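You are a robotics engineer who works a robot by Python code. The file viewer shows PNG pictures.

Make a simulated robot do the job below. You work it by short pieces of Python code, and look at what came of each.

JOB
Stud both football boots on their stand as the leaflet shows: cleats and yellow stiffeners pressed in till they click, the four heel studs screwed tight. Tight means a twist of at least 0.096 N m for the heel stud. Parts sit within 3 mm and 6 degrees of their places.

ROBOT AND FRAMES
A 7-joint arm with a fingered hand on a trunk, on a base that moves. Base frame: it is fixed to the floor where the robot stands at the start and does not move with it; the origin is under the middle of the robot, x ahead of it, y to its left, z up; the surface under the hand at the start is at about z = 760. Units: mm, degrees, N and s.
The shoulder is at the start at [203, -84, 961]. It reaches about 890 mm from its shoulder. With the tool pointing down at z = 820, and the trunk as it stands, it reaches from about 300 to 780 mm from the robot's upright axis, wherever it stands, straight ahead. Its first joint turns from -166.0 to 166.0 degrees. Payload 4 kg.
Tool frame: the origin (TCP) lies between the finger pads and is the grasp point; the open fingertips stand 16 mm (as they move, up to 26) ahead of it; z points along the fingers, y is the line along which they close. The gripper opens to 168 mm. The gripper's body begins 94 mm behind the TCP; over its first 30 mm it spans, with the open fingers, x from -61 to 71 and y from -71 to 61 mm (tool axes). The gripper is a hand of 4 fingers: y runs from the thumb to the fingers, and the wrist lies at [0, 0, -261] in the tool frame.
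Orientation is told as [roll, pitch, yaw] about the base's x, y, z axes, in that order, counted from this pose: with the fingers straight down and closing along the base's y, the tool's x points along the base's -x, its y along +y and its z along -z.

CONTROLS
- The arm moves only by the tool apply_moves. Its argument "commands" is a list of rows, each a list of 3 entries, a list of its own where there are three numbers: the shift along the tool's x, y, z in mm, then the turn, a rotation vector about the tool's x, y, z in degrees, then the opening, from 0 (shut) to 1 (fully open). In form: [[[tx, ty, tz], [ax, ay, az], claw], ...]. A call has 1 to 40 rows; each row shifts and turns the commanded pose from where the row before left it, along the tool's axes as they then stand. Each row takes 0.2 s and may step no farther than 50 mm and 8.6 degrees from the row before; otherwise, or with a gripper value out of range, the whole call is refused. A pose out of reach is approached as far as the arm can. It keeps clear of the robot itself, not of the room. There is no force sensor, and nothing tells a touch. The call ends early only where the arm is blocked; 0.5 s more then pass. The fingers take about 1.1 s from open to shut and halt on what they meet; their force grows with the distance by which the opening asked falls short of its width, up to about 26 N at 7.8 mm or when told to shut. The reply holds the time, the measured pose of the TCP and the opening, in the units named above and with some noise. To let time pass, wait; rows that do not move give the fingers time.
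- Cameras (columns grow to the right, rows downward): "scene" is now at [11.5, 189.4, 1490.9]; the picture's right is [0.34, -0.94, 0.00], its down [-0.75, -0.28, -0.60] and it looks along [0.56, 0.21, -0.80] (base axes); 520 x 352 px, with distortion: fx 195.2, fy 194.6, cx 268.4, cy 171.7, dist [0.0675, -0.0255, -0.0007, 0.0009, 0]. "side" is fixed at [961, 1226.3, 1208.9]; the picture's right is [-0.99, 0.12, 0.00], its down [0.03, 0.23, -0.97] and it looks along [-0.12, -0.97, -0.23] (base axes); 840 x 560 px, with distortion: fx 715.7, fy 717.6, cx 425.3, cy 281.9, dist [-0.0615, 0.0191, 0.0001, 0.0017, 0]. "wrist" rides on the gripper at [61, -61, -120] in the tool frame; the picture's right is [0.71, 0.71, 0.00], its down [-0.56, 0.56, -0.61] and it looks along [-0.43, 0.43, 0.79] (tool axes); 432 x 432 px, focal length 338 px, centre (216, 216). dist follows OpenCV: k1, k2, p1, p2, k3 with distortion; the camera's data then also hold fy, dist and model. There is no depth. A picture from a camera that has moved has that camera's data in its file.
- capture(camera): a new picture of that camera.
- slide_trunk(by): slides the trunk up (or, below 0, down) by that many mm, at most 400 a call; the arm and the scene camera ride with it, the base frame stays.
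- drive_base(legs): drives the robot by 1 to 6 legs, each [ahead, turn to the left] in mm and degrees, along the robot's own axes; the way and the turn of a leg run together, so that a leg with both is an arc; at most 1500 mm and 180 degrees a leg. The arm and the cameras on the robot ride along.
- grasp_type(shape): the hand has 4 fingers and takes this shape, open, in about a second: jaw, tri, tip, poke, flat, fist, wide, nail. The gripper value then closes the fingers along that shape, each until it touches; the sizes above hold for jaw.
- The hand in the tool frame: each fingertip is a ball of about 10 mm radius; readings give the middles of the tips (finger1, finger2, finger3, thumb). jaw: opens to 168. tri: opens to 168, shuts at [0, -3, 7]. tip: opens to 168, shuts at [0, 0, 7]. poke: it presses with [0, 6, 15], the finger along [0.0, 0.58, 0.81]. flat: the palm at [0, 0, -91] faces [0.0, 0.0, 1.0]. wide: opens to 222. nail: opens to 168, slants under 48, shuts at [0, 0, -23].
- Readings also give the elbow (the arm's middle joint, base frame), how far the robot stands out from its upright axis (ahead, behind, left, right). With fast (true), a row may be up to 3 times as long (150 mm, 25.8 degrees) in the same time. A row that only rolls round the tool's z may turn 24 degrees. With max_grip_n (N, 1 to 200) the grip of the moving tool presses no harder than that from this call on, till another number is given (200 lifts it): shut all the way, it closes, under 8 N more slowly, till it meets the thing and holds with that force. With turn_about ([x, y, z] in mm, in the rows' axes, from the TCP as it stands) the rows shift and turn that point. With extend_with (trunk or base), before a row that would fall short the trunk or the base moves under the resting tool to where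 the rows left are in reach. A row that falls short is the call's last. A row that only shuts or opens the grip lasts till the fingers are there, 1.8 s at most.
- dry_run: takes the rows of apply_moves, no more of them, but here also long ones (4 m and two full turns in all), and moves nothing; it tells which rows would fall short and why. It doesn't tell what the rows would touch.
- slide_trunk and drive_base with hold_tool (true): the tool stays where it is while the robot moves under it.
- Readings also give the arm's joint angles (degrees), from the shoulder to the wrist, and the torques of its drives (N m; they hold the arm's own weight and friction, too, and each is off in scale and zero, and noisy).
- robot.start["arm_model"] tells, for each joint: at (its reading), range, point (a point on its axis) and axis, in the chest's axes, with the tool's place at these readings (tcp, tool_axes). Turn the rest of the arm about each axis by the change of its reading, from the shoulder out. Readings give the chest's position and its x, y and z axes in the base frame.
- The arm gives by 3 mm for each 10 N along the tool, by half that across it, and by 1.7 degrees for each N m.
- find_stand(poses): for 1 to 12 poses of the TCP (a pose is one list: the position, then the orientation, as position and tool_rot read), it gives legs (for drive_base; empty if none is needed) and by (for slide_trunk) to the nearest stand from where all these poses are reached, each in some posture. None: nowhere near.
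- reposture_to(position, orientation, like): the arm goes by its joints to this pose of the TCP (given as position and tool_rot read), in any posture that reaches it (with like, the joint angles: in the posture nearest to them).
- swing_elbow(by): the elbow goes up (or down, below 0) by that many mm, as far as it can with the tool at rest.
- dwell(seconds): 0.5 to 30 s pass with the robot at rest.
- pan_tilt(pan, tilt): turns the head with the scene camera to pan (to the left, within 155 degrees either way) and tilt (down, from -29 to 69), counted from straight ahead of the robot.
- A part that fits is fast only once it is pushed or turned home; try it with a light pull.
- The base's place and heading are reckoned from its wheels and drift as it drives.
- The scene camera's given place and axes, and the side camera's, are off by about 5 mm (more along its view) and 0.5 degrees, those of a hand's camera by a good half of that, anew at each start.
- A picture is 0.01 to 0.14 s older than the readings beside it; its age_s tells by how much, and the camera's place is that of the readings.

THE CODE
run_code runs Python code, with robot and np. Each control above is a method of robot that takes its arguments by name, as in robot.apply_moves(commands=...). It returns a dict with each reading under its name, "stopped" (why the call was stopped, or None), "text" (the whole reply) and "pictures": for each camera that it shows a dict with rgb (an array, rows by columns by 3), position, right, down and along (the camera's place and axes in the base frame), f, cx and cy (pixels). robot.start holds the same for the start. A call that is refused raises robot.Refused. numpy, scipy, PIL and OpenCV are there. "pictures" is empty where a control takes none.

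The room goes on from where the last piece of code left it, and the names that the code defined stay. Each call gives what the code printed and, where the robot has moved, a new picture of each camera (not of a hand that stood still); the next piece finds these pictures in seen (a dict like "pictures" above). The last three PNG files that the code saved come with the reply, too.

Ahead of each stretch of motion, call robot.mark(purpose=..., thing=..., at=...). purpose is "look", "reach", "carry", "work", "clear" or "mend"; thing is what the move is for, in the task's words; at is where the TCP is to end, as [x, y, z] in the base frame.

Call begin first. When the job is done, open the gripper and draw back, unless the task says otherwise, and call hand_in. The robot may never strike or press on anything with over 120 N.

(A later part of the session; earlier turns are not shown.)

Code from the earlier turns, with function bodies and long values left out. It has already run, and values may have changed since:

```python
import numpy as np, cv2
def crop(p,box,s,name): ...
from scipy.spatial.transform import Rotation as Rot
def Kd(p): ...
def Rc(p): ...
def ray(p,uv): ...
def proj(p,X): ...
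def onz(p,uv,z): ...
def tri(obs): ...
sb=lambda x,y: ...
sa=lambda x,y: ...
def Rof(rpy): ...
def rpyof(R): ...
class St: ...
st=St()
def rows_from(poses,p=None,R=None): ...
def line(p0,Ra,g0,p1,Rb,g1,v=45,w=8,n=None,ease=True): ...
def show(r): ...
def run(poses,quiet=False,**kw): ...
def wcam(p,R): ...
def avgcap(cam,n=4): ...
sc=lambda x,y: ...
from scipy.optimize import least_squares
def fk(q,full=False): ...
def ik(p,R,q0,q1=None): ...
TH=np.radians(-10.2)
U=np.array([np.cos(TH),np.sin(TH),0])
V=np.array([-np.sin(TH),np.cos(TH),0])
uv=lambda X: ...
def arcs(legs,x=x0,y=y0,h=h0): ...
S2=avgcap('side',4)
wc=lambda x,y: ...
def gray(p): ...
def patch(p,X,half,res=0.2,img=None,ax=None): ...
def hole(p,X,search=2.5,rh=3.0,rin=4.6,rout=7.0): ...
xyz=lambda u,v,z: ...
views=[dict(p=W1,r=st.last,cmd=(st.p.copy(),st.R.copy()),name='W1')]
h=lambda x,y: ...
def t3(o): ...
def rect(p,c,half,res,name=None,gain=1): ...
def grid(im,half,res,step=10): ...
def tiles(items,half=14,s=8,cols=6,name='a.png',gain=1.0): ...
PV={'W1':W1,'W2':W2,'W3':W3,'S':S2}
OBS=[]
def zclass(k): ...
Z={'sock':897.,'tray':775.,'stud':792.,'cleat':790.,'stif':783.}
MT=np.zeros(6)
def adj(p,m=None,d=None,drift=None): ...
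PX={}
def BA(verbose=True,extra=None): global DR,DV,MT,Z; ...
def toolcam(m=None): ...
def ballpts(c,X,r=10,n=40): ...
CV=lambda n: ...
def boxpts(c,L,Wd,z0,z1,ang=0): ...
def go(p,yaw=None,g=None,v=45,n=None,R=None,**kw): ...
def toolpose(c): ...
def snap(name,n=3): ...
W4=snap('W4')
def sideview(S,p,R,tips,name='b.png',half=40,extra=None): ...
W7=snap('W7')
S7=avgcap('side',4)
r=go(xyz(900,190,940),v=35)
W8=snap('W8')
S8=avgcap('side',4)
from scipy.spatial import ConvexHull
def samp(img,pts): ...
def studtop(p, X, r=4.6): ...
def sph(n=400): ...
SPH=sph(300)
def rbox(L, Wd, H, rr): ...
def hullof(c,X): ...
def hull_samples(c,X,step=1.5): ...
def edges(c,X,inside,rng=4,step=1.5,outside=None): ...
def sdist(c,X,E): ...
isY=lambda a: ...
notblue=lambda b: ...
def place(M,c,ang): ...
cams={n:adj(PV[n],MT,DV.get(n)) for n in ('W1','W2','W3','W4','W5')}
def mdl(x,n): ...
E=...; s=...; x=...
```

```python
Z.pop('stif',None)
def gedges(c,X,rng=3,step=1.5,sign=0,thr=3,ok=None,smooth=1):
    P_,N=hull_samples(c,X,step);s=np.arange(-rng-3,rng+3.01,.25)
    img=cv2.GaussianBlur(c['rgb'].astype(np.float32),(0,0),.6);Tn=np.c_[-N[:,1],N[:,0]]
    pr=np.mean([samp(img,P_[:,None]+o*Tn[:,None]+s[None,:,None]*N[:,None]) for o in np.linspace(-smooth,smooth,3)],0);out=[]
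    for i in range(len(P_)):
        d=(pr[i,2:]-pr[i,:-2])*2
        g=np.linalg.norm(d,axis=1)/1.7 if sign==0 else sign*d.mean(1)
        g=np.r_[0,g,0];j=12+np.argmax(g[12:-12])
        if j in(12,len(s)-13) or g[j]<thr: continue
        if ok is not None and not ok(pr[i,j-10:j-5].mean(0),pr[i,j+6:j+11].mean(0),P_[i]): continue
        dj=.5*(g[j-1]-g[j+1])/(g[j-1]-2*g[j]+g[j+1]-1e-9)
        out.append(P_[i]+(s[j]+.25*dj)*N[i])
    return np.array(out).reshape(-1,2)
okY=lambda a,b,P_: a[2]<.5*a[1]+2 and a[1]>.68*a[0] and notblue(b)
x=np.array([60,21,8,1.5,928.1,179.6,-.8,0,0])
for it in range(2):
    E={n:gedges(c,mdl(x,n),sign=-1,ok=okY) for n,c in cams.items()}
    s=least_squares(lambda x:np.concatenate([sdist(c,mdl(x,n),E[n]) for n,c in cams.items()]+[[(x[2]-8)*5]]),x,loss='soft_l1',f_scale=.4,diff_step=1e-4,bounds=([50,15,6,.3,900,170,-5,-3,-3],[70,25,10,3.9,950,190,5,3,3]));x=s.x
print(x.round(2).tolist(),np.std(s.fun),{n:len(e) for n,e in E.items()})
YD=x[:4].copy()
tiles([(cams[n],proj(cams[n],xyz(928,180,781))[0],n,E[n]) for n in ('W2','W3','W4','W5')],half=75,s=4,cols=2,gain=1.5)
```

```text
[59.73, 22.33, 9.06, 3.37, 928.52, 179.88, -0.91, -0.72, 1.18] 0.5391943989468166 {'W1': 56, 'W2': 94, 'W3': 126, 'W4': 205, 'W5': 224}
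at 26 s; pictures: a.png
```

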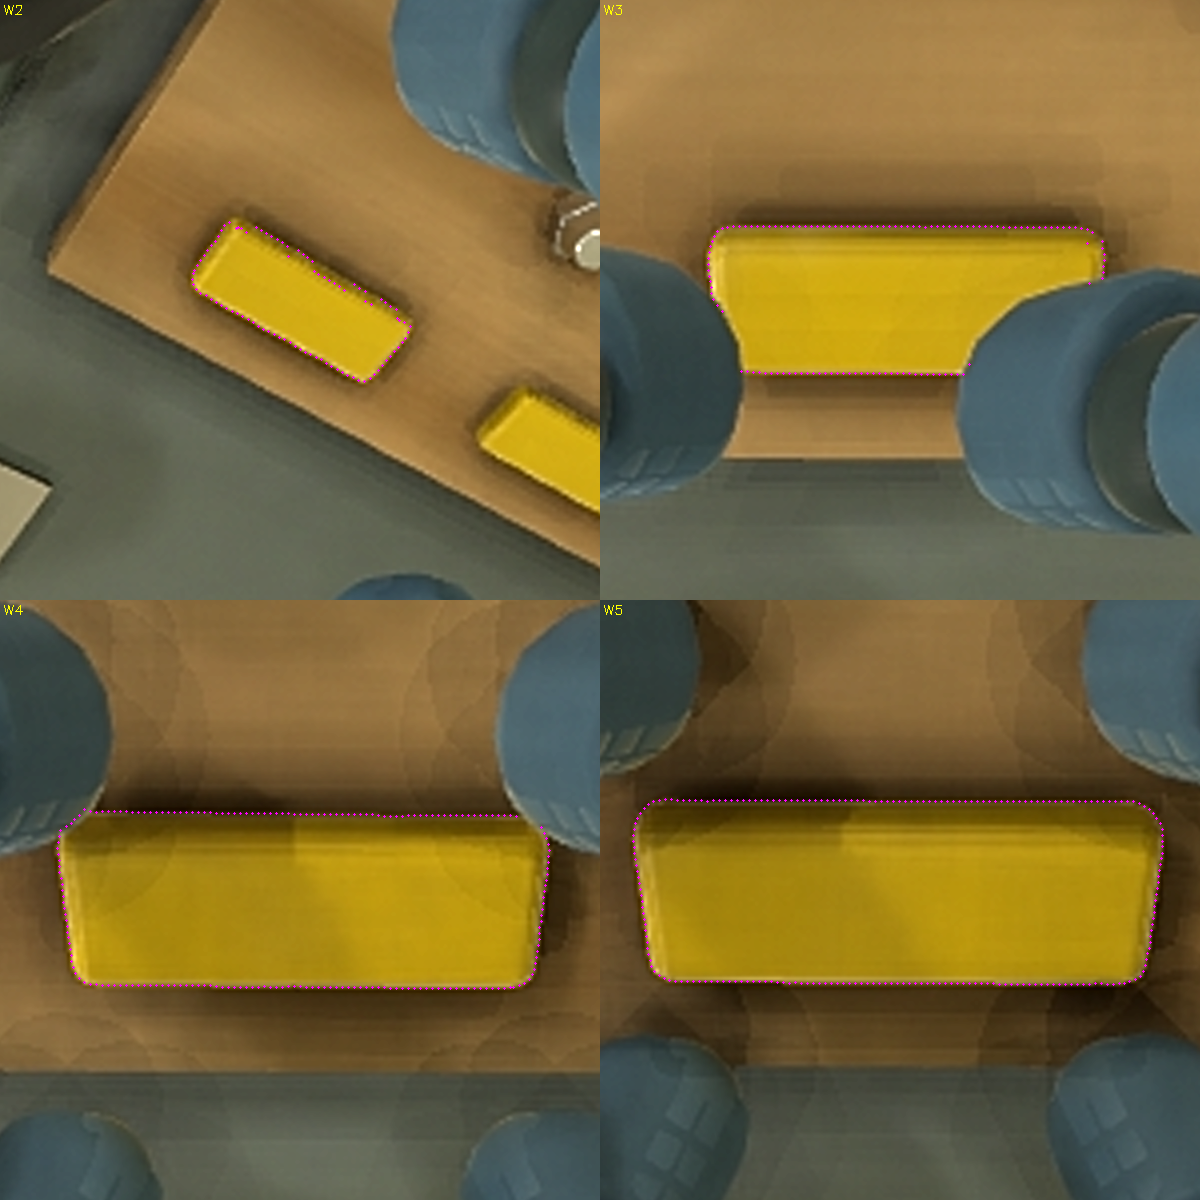

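```python
SC=adj(S2,None,DV['S'],DR)
YM=rbox(*YD)
# "hand" frame: a = along the stiffener (u), b = toward the camera (v), c = up
HB=np.array([[1,1,0],[1,-1,0],[0,0,-2**.5]]).T/2**.5
print((Rof([0,0,-145.2])@HB).round(3).tolist(),U,V)
def held(M,x): return (M@Rot.from_rotvec(np.radians(x[3:6])).as_matrix().T+x[:3])@HB.T
def withimg(c,p): q=dict(c);q['rgb']=p['rgb'];return q
def fit_held_Y(W,Ss,x0=None,name='a.png',zprior=None):
    tc=withimg(toolcam(),W);x=np.array([0,0,-21,0,0,0.]) if x0 is None else x0.copy()
    sides=[(withimg(SC,S),p,R) for S,p,R in Ss]
    okS=lambda a,b,P_: a[2]<.5*a[1]+2 and a[1]>.68*a[0] and notblue(b) and not (b[2]<.4*b[1])
    for it,rng in enumerate((5,3,2.5)):
        E=gedges(tc,held(YM,x),rng=rng,ok=okS,step=1,thr=2)
        ES=[gedges(c,p+held(YM,x)@R.T,rng=2,ok=okS,step=1,smooth=.5) for c,p,R in sides]
        def f(y):
            e=[sdist(tc,held(YM,y),E)/.5,y[3:6]/[3,2,3]]
            for i,(c,p,R) in enumerate(sides):
                d=y[6+3*i:9+3*i];e+=[sdist(c,p+d+held(YM,y)@R.T,ES[i])/.5,d/.25]
            if zprior is not None: e.append([(y[2]-zprior)/.3])
            return np.concatenate(e)
        s=least_squares(f,np.r_[x,np.zeros(3*len(sides))],loss='soft_l1',f_scale=1,diff_step=None,method='trf',jac='3-point');x=s.x[:6]
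    print('held',x.round(2).tolist(),'sd',np.sqrt(np.diag(np.linalg.inv(s.jac.T@s.jac)))[:6].round(2).tolist(),'rms',np.std(s.fun[:len(E)]*.5).round(2),len(E),[len(e) for e in ES],s.x[6:].round(2).tolist())
    tiles([(tc,np.array([213,182]),'held',np.vstack([E,hull_samples(tc,held(YM,x),6)[0]]))],half=75,s=7,cols=1,gain=2,name=name)
    if sides: tiles([(c,proj(c,p+[0,0,-15])[0],'s',np.vstack([ES[i],hull_samples(c,p+held(YM,x)@R.T,3)[0]])) for i,(c,p,R) in enumerate(sides)],half=26,s=14,cols=len(sides),gain=1.4,name='b.png')
    return x
def bestpose(n):
    v=[v for v in views if v['name']==n][-1]
    a,B=toolpose(adj(v['p'],None,DV.get(n)));return ((a+np.array(v['r']['position']))/2 if n not in DV else (2*a+np.array(v['r']['position']))/3),B
xh=fit_held_Y(W8,[(S7,*bestpose('W7')),(S8,*bestpose('W8'))])
```

```text
[[0.984, 0.177, 0.0], [-0.177, 0.984, 0.0], [0.0, 0.0, 1.0]] [ 1.  -0.2  0. ] [0.2 1.  0. ]
held [0.75, -2.04, -24.41, 6.31, 4.3, -0.84] sd [0.14, 0.28, 0.38, 0.73, 0.91, 0.77] rms 0.75 120 [29, 28] [-0.21, -0.04, 0.19, -0.24, -0.03, 0.17]
at 26 s; pictures: a.png, b.png
```

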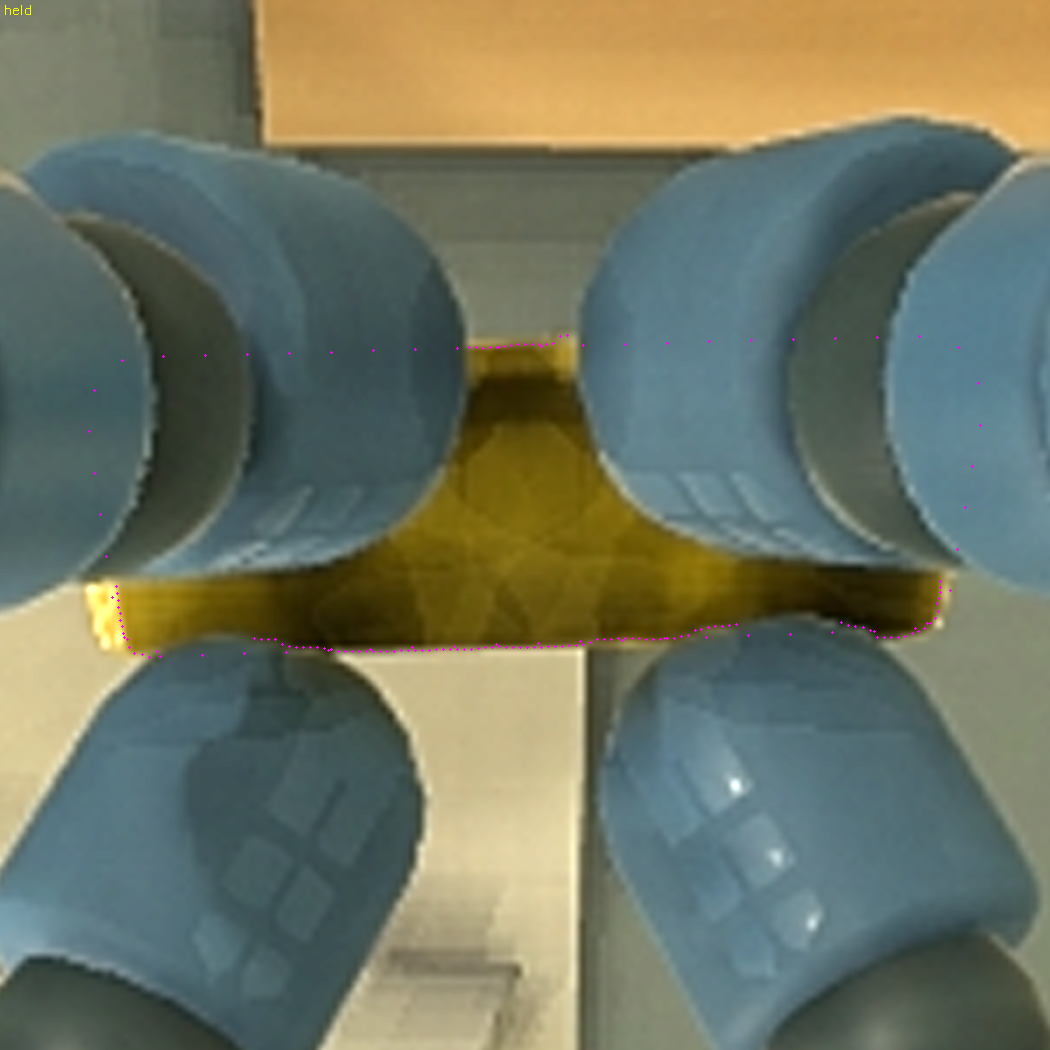

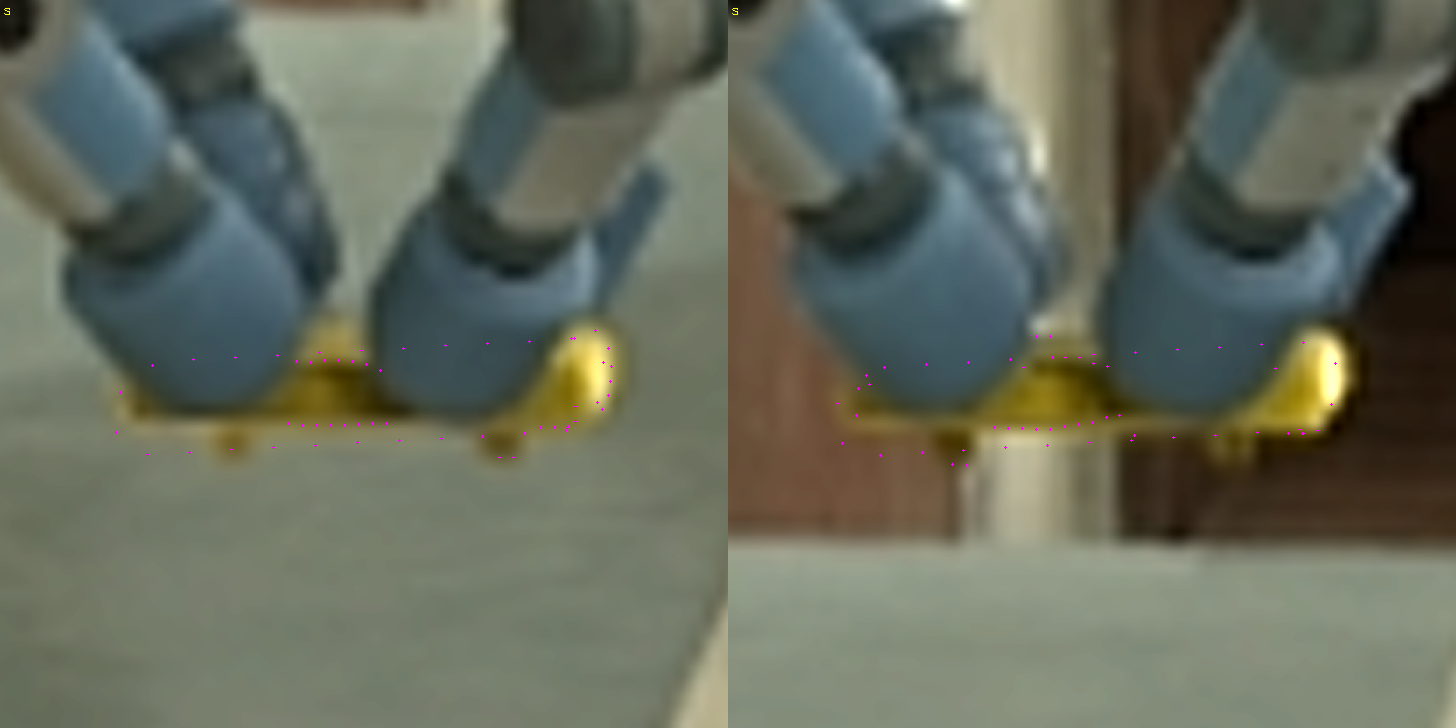

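```python
def fitY(E,sides,x0=None,tp=[3,1.5,3],zp=None):
    tc=toolcam()
    def f(y):
        e=[sdist(tc,held(YM,y),E)/.4,y[3:6]/tp]
        for i,(p,R,ES,pegs) in enumerate(sides):
            d=y[6+3*i:9+3*i];e+=[sdist(SC,p+d+held(YM,y)@R.T,ES)/.3,d/.5]
            if pegs is not None:
                q=proj(SC,p+d+held(np.array([[17,0,-6.],[-17,0,-6.]]),y)@R.T);e.append((q[:,0]-pegs)/.3)
        if zp is not None: e.append([(y[2]-zp)/.4])
        return np.concatenate(e)
    s=least_squares(f,np.r_[[0,0,-21,0,0,0.] if x0 is None else x0,np.zeros(3*len(sides))],loss='soft_l1',jac='3-point')
    print('held',s.x.round(2).tolist(),'sd',np.sqrt(np.diag(np.linalg.inv(s.jac.T@s.jac)))[:6].round(2).tolist(),'res',(s.fun[:len(E)]*.4).round(1).tolist())
    return s.x[:6]
E=np.array([(85,590),(89,620),(97,644),(112,652),(340,651),(450,649),(570,646),(640,645),(950,580),(947,610),(935,630),(905,637),(480,346),(540,345)])/7+[138,107]
sides=[]
for n,off,pts,pg in (('W7',0,[(150,429),(340,430),(560,431),(620,380)],(232,500)),('W8',728,[(880,433),(1060,434),(1300,435),(1352,375)],(955,1230))):
    p,R=bestpose(n);c=proj(SC,p+[0,0,-15])[0]-26
    sides.append((p,R,(np.array(pts)-[off,0])/14+c,(np.array(pg)-off)/14+c[0]))
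xh=fitY(E,sides)
for (p,R,_,_),yb in zip(sides,(460,466)):
    c=proj(SC,p+[0,0,-15])[0]-26
    print([ (L,round((proj(SC,p+held(np.array([[0,1.5,-L]]),xh)@R.T)[0][1]-c[1])*14)) for L in (6,7,8,9,10)],yb)
tc=withimg(toolcam(),W8)
tiles([(tc,np.array([213,182]),'held',hull_samples(tc,held(YM,xh),2)[0])],half=75,s=7,cols=1,gain=2)
def dirang(a,b): d=uv(np.r_[PX[b]-PX[a],0]);return np.degrees(np.arctan2(d[1],d[0]))
print(uv(np.r_[(PX['Rs1']+PX['Rs2'])/2,0]),dirang('Rs1','Rs2'),uv(np.r_[(PX['Ls1']+PX['Ls2'])/2,0]),dirang('Ls1','Ls2'))
```

```text
held [-0.5, -0.41, -21.34, 4.34, 0.15, 1.71, 0.23, 0.11, -0.45, 0.28, 0.11, -1.05] sd [0.14, 0.38, 0.49, 1.73, 0.68, 0.8] res [0.1, 0.4, 0.8, 0.2, -0.4, -0.3, -0.3, -0.2, 0.1, 0.4, 0.7, -0.3, -0.4, -0.5]
[(6, 461), (7, 469), (8, 477), (9, 485), (10, 492)] 460
[(6, 464), (7, 472), (8, 480), (9, 488), (10, 496)] 466
[642.5 251.7   0. ] -0.8035312983633307 [642.9 401.6   0. ] 0.24097557597493027
at 26 s; pictures: a.png
```

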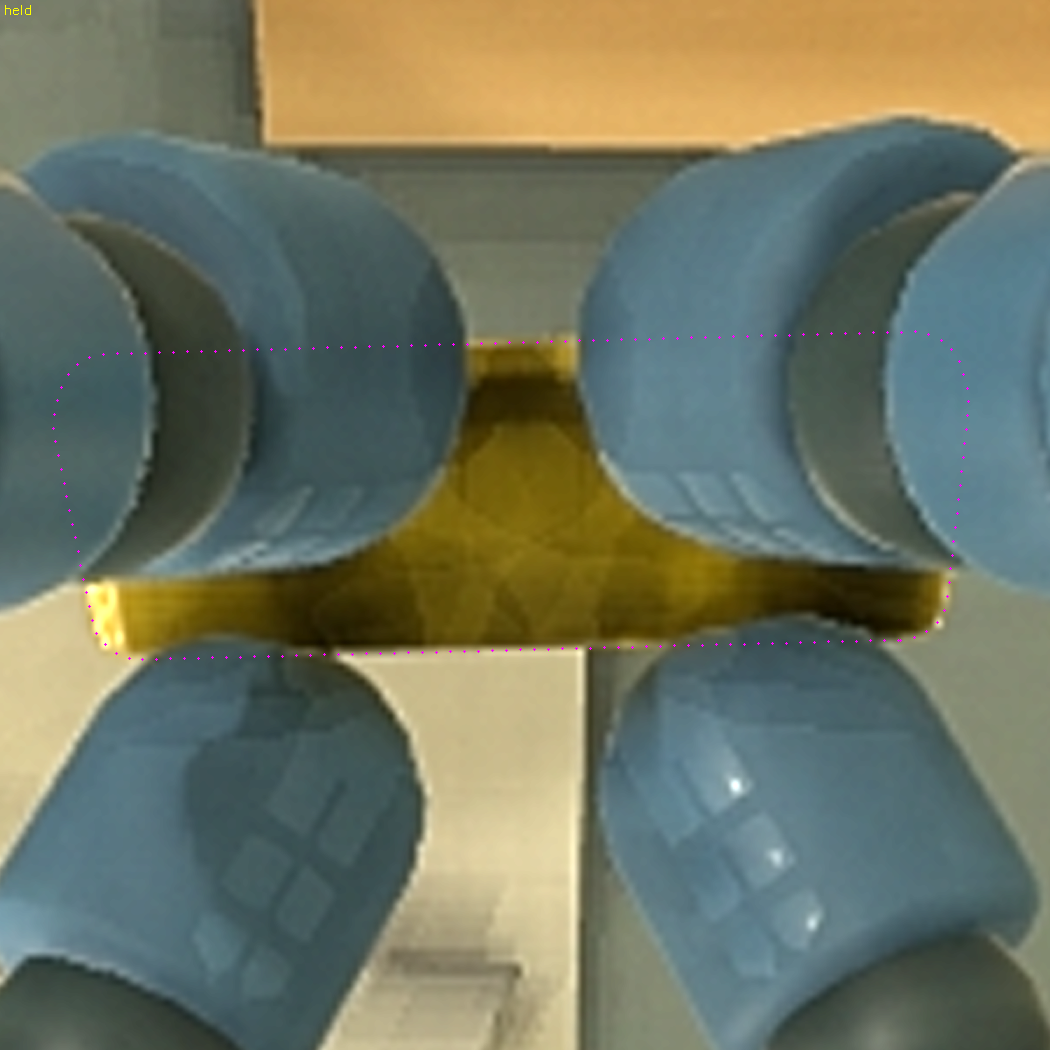

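```python
r=go(xyz(643,224,946),yaw=-147.6,v=40)
W9=snap('W9');S9=avgcap('side',4)
def seesock(n,keys=None,minsc=.8,show=True):
    c=adj(PV[n],MT);out=[];rgb=c['rgb'].astype(int)
    for k in (keys or [k for k in PX if k[0] in 'LRc']):
        if k in('cNR','cFR','cFL','cNL') or k in FILLED: continue
        X=np.r_[PX[k],Z[zclass(k)]]
        if (X-c['position'])@c['along']<50: continue
        ring=proj(c,X+6*np.c_[np.cos(np.arange(12)*.5236),np.sin(np.arange(12)*.5236),np.zeros(12)])
        if ring.min()<1 or ring.max()>430: continue
        col=samp(c['rgb'].astype(np.float32),ring)
        if (col[:,2]>col[:,0]*1.15+2).any(): continue
        px,s=hole(c,X,search=3,rh=3.3 if k[0]=='c' else 3.0,rout=6)
        if s>minsc:
            out.append((n,k,px,.25))
            if show: print('  ',n,k,round(s,2),'px',px,'off uv',uv(onz(c,px,X[2])-X)[:2].round(2).tolist())
    return out
FILLED=set()
o9=seesock('W9')
crop(np.clip(W9['rgb']*1.8,0,255).astype(np.uint8),(0,0,432,432),2.5,'a.png')
```

```text
t 27.7 pos [676.1, 104.5, 942.3] rot [-0.1, 0.1, -147.7] gap 30.3 stop None | cmd [672.5 106.6 946. ] [   0.     0.  -147.6]
  q [66.0, -88.4, -12.9, 143.5, -0.2, 49.3, 67.4] tq [0.07, 0.8, -4.12, -6.16, -0.12, 0.09, 0.03] chest z 1098.5
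W9 tcp by cam [648.6 223.5 942.1] [-0.14, 0.03, -147.71] reading [646.9 222.6 942.3] cmd [643. 224. 946.] tips [[19.0, 0.2, 3.9], [0.2, 22.0, 5.4], [-22.8, 0.1, 4.0], [0.2, -18.3, 4.5]]
   W9 Rhi 0.95 px [61.3 55. ] off uv [1.46, 2.03]
   W9 Ri1 0.89 px [335.   20.7] off uv [0.34, 1.52]
   W9 Rs1 0.91 px [164.7  96. ] off uv [0.95, 1.43]
   W9 Rs2 0.87 px [233.7  92.8] off uv [0.67, 2.01]
at 28 s; pictures: scene, wrist, side, a.png
```

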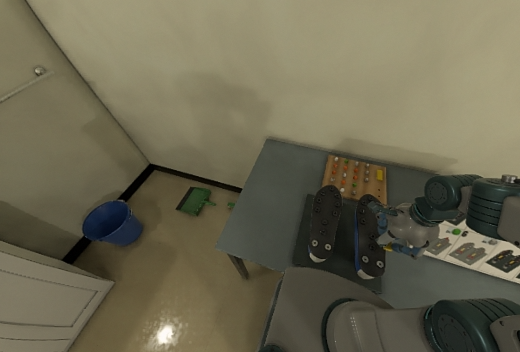

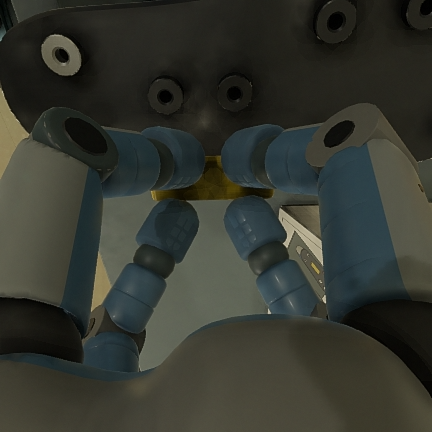

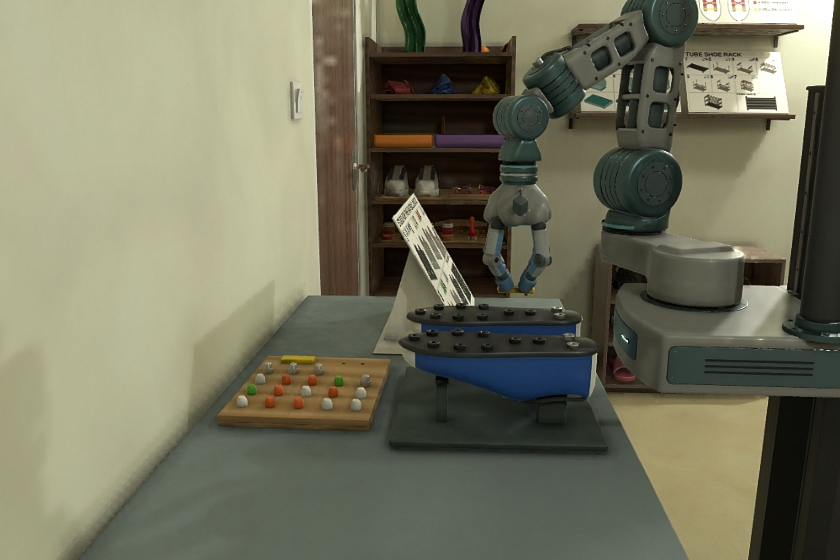

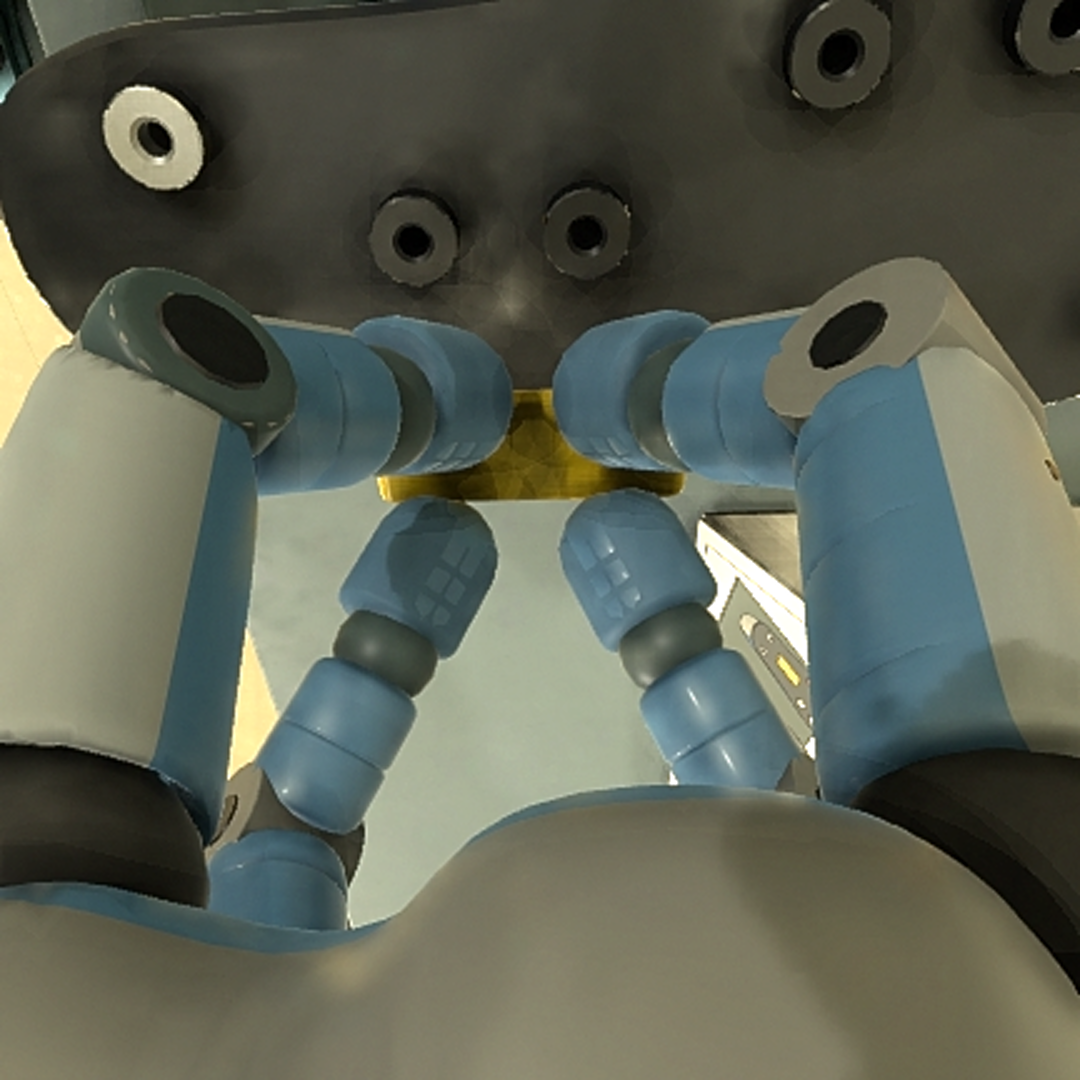

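```python
print(seen['wrist']['position'],W9['position'],np.abs(seen['wrist']['rgb'].astype(int)-W9['rgb']).mean())
print(st.last['text'])
OBS+=o9
import warnings; warnings.filterwarnings('ignore')
BA()
def truepose(n): return toolpose(adj(PV[n],None,DV.get(n)))
p,R=truepose('W9');print(uv(p),rpyof(R))
print(uv(np.r_[(PX['Rs1']+PX['Rs2'])/2,0]),dirang('Rs1','Rs2'))
def sidecheck(S,p,R,xh,socks,name='b.png'):
    pegs=p+held(np.array([[17,0,-6.],[-17,0,-6.]]),xh)@R.T
    m=np.vstack([proj(SC,pegs),proj(SC,[np.r_[PX[k],Z['sock']+1.2] for k in socks]),hull_samples(withimg(SC,S),p+held(YM,xh)@R.T,2)[0]])
    tiles([(S,proj(SC,p+[0,0,-25])[0],'side',m)],half=32,s=15,cols=1,name=name,gain=1.6)
SC=adj(S2,None,DV['S'],DR)
sidecheck(S9,p,R,xh,['Rs1','Rs2'])
c=CV('W9');t=np.linspace(0,6.28,40)[:,None]
circ=lambda X,r: X+r*np.c_[np.cos(t),np.sin(t),0*t]
tiles([(c,proj(c,np.r_[PX[k],Z['sock']])[0],k,np.vstack([proj(c,circ(np.r_[PX[k],Z['sock']],3)),proj(c,circ(np.r_[PX[k],Z['sock']+1.2],9))])) for k in ('Rhi','Rs1','Rs2')],half=26,s=9,cols=3,gain=2.2)
```

```text
[ 697.   189.  1062.3] [ 697.   189.  1062.3] 0.6855888488797439
time_s: 27.7
position: [676.1, 104.5, 942.3]
tool_rot: [-0.1, 0.1, -147.7]
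finger_gap: 30.3
shape: jaw
fingertips: [[19.0, 0.2, 3.9], [0.2, 22.0, 5.4], [-22.8, 0.1, 4.0], [0.2, -18.3, 4.5]]
joint angles: [66.0, -88.4, -12.9, 143.5, -0.2, 49.3, 67.4]
joint torques: [0.07, 0.8, -4.12, -6.16, -0.12, 0.09, 0.03]
elbow: [437.7, 63.7, 1362.7]
joints allow a turn about the tool's z of: [100.0, -240.0]
trunk travel left (down, up): [-584.0, 6.0]
robot x, y, heading: [374.0, 241.3, -12.9]
stands out: [388.0, 256.0, 267.0, 267.0]
chest position: [372.8, 244.0, 1098.5]
chest axes: [[0.975, -0.2221, -0.0002], [0.2221, 0.975, -0.0001], [0.0002, 0.0, 1.0]]
head pan, tilt: [20.2, 53.0]
S n 33 rms 0.24 max 0.79 d [2.59, 1.4, -3.21, -0.08, -0.05, -0.08]
W0 n 16 rms 0.11 max 0.26 d [-0.02, -0.02, -0.01, 0.0, 0.01, 0.01]
W1 n 28 rms 0.08 max 0.24 d [-0.06, 0.05, -0.34, -0.01, 0.01, 0.07]
W2 n 8 rms 0.10 max 0.25 d [0.28, -0.09, -0.02, -0.03, -0.02, -0.07]
W3 n 2 rms 0.05 max 0.09 d [-0.19, 0.05, -0.02, 0.01, 0.02, -0.0]
W4 n 1 rms 0.04 max 0.05 d [0.13, -0.13, 0.01, -0.01, -0.01, 0.01]
W7 n 2 rms 0.02 max 0.03 d [-0.45, 0.28, -0.09, 0.04, 0.05, -0.02]
W8 n 3 rms 0.07 max 0.17 d [0.57, 0.05, -0.02, 0.01, -0.1, 0.02]
W9 n 4 rms 0.11 max 0.22 d [-0.25, -0.2, 0.58, -0.03, 0.02, -0.03]
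mount [-0.73, 3.41, -0.8, -0.16, -0.02, 0.16] +- [0.76, 0.81, 2.77, 0.11, 0.1, 0.14] drift [0.34, -1.59, -0.29]
{'sock': 896.9, 'tray': 776.8, 'stud': 793.7, 'cleat': 790.5} [2.8 2.9 2.9 2.9]
[648.3 223.2 942.8] [  -0.1   -0.  -147.7]
[643.3 251.9   0. ] -0.37487842138792227
at 28 s; pictures: b.png, a.png
```

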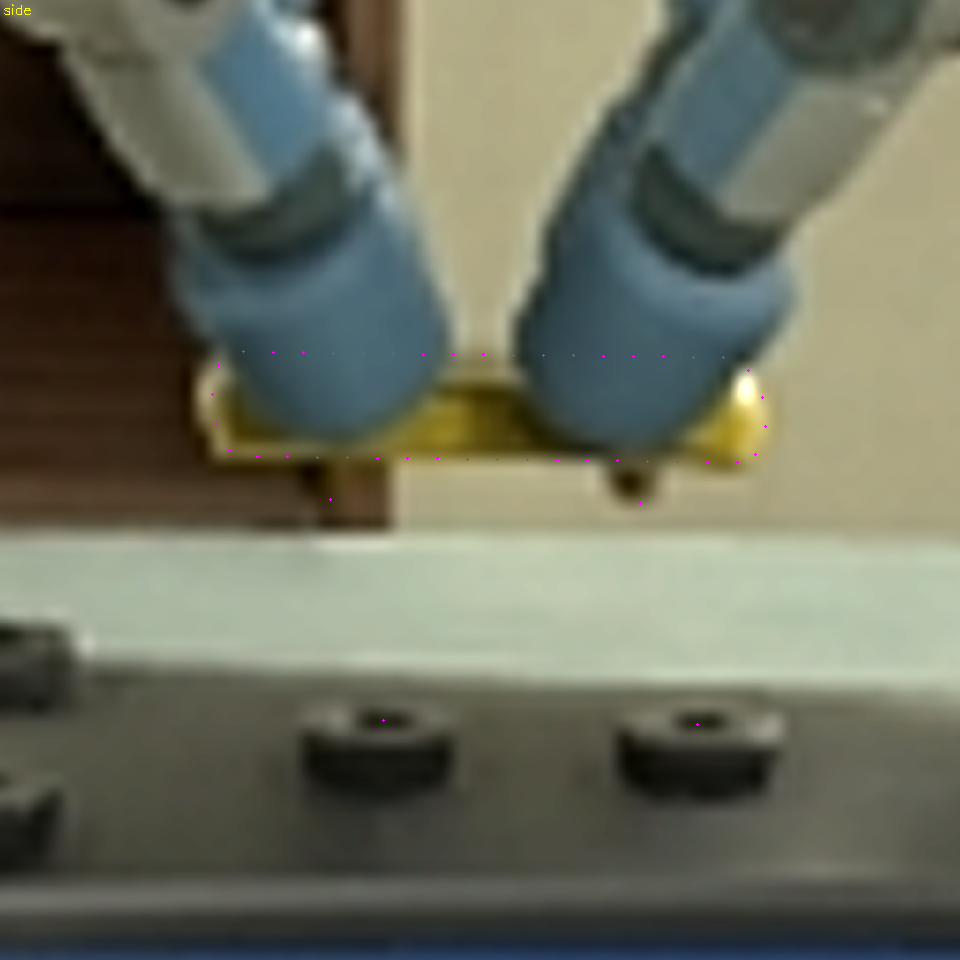

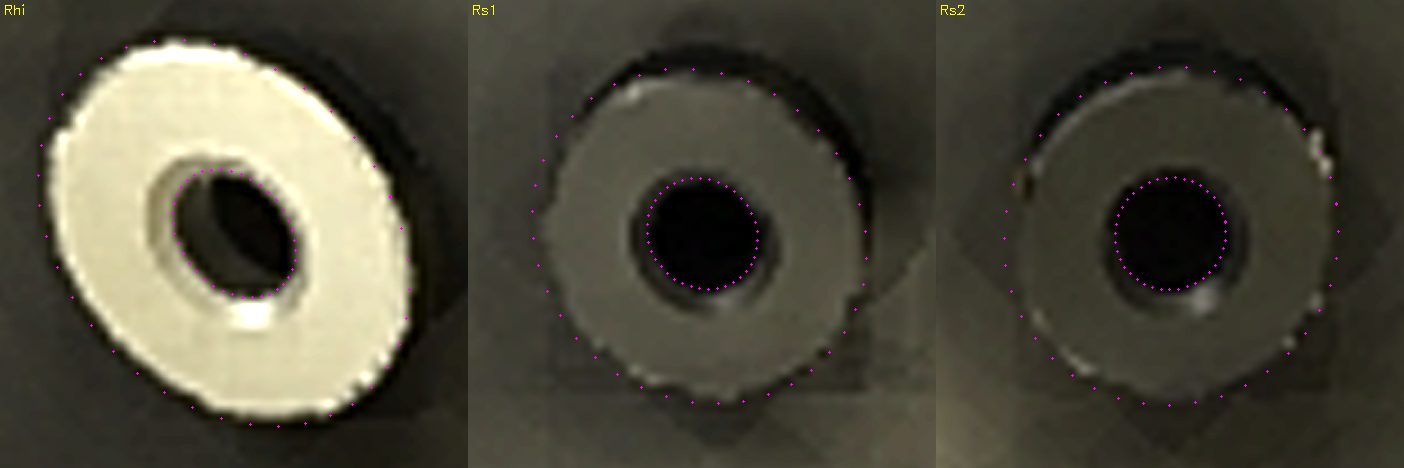

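```python
c9=proj(adj(S2,None,DV['S'],DR),p+[0,0,-25])[0]-32
sides2=[(*bestpose(n),s[2],s[3]) for n,s in zip(('W7','W8'),sides)]
sides2.append((p,R,np.array([(240,458),(480,459),(730,463),(768,420),(200,405)])/15+c9,np.array([322,632])/15+c9[0]))
xh=fitY(E,sides2)
def pegpos(p,R,xh): return p+held(np.array([[17,0,-6.],[-17,0,-6.],[0,0,-6]]),xh)@R.T
def Yerr(p,R,xh,side):
    g=pegpos(p,R,xh);a,b=np.r_[PX[side+'s2'],Z['sock']+1.2],np.r_[PX[side+'s1'],Z['sock']+1.2]
    print('peg errors',uv(g[0]-a).round(2).tolist(),uv(g[1]-b).round(2).tolist());return g[2]-(a+b)/2
e=Yerr(p,R,xh,'R')
want=p-e+[0,0,5];print('want tcp',uv(want))
r=go(want+0.5*(st.p-p)*[1,1,0]+[0,0,1.5],yaw=-147.3,v=12)
W10=snap('W10');S10=avgcap('side',4);o10=seesock('W10')
p,R=bestpose('W10');e=Yerr(p,R,xh,'R');sidecheck(S10,p,R,xh,['Rs1','Rs2'])
```

```text
held [-0.26, -1.43, -21.45, 3.7, 0.09, 1.67, 0.31, 0.11, -0.45, 0.39, 0.11, -1.1, 0.39, -0.02, -0.15] sd [0.13, 0.33, 0.41, 1.64, 0.55, 0.73] res [0.2, 0.5, 0.8, 0.2, -0.5, -0.4, -0.3, -0.2, 0.1, 0.4, 0.7, -0.2, -0.5, -0.6]
peg errors [4.73, -29.86, 17.13] [4.56, -29.56, 17.21]
want tcp [643.6 252.9 930.6]
t 29.0 pos [676.1, 135.8, 932.1] rot [-0.2, 0.0, -147.2] gap 30.3 stop None | cmd [675.7 135.8 932.1] [   0.     0.  -147.3]
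  q [61.9, -92.4, -12.2, 145.6, -0.1, 46.6, 75.0] tq [-0.44, 0.74, -3.93, -6.03, -0.15, -0.08, 0.07] chest z 1098.5
W10 tcp by cam [641.9 253.3 931.5] [-0.02, -0.02, -147.22] reading [641.4 253.4 932.1] cmd [641.  253.3 932.1] tips [[19.0, 0.2, 3.9], [0.2, 22.0, 5.4], [-22.8, 0.1, 4.0], [0.2, -18.3, 4.5]]
peg errors [-1.91, 0.39, 6.19] [-2.08, 0.37, 6.23]
at 29 s; pictures: scene, wrist, side, b.png
```

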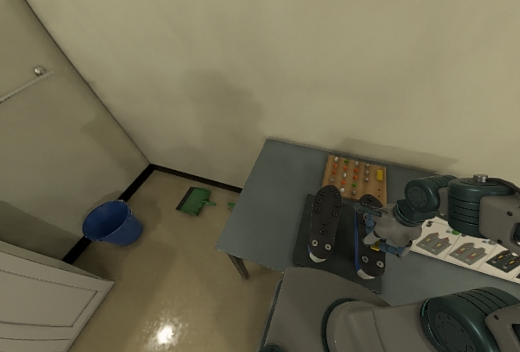

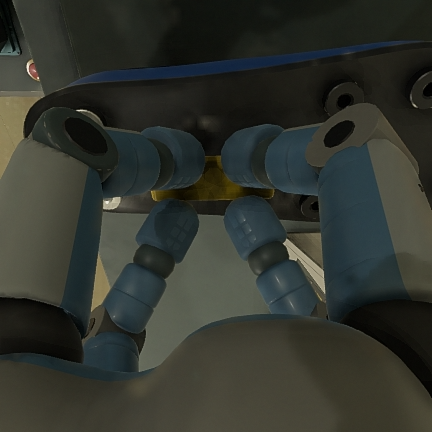

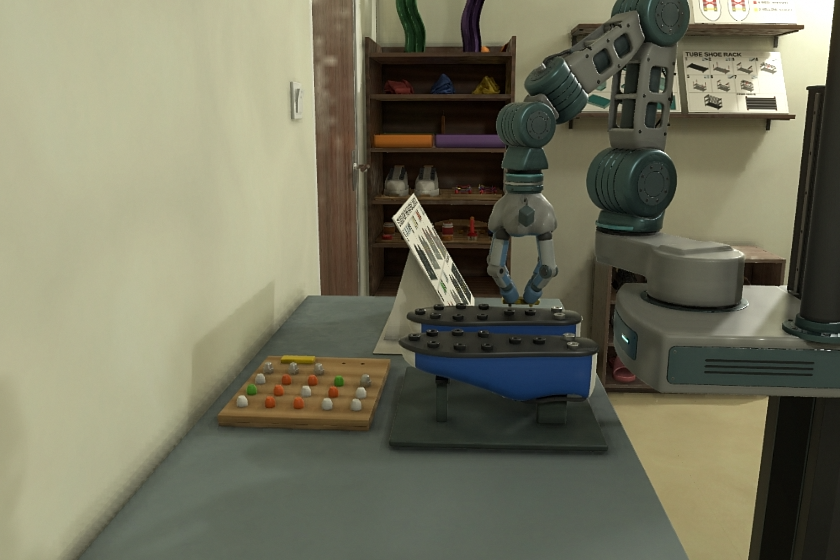

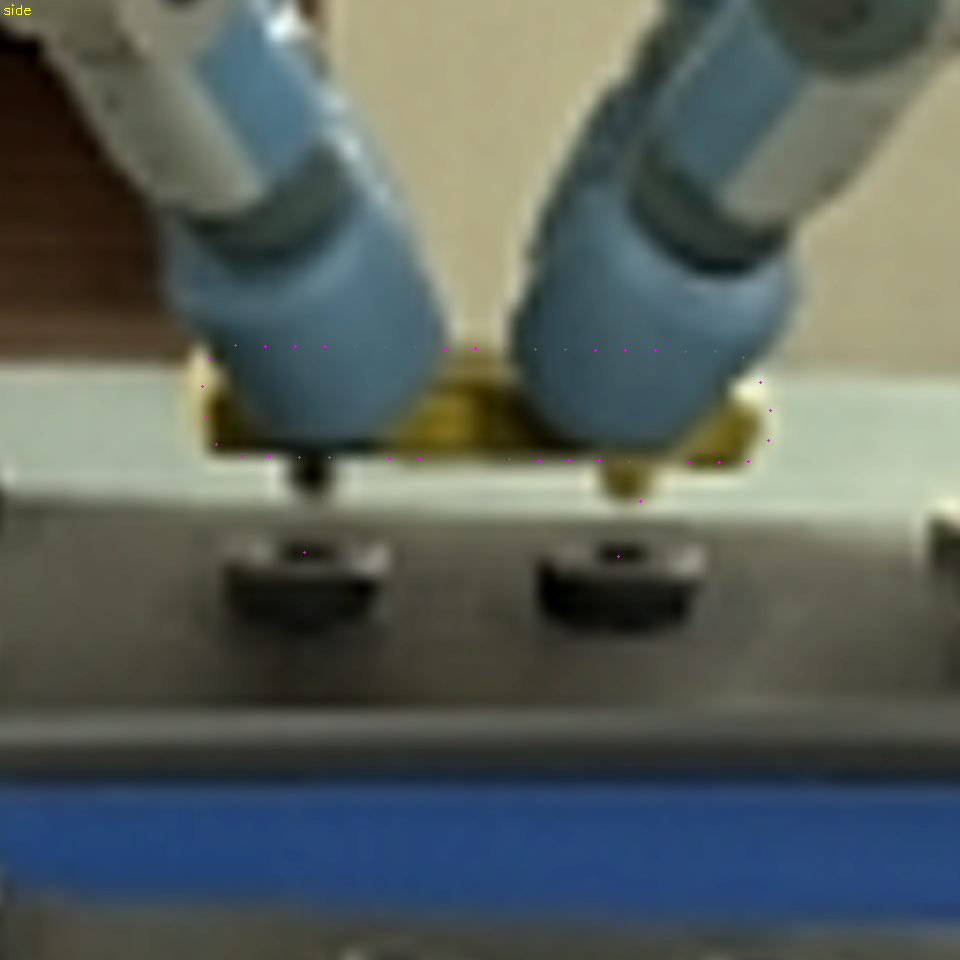

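```python
c=adj(W10,MT)
for k in ('Ri1','Ri2'):
    X=np.r_[PX[k],Z['sock']];px,s=hole(c,X,search=3,rh=3,rout=4.4);print(k,px,s,uv(onz(c,px,X[2])-X))
tiles([(c,proj(c,np.r_[PX[k],Z['sock']])[0],k,np.vstack([proj(c,circ(np.r_[PX[k],Z['sock']],3)),proj(c,circ(np.r_[PX[k],Z['sock']+1.2],8.6))])) for k in ('Ri1','Ri2','Ro1','Rho')],half=26,s=7,cols=4,gain=2.6)
```

```text
Ri1 [343.5 100.2] 0.7779052257537842 [-0.8 -0.1  0. ]
Ri2 [429.8  89.5] 0.5442976355552673 [-0.8 -0.5  0. ]
at 29 s; pictures: a.png
```

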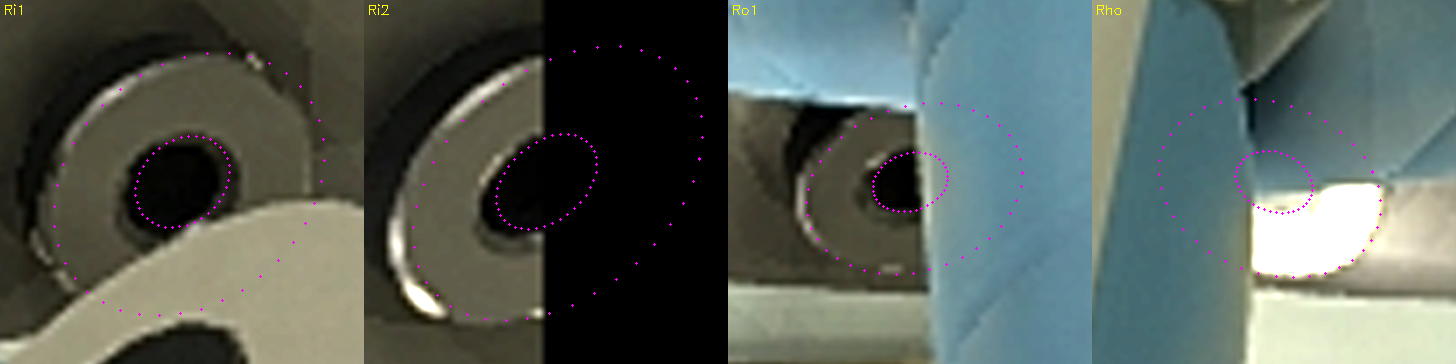

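```python
p0=st.p+0.9*U-0.3*V
r=run([(p0+[0,0,-dz],st.R,0) for dz in (2,4.5,7,9.5,12)])
W11=snap('W11');S11=avgcap('side',4)
p,R=bestpose('W11');e=Yerr(p,R,xh,'R');sidecheck(S11,p,R,xh,['Rs1','Rs2'])
tiles([(w,np.array([216,180]),'W',[]) for w in (W10,W11)],half=80,s=5,cols=2,gain=2)
```

```text
t 30.3 pos [677.3, 136.7, 922.2] rot [-0.1, -0.1, -147.3] gap 30.3 stop None | cmd [676.6 135.3 920.1] [   0.     0.  -147.3]
  q [61.4, -91.8, -10.3, 146.5, -0.1, 43.8, 74.9] tq [-0.33, -0.23, -3.79, -4.81, 0.04, -0.21, 0.1] chest z 1098.5
W11 tcp by cam [643.9 253.3 921.6] [-0.08, 0.14, -147.24] reading [642.4 254.5 922.2] cmd [641.9 253.  920.1] tips [[19.0, 0.2, 3.9], [0.2, 22.0, 5.4], [-22.8, 0.1, 4.0], [0.2, -18.3, 4.5]]
peg errors [-0.36, 1.02, -3.7] [-0.53, 1.02, -3.7]
at 30 s; pictures: scene, wrist, side, b.png, a.png
```

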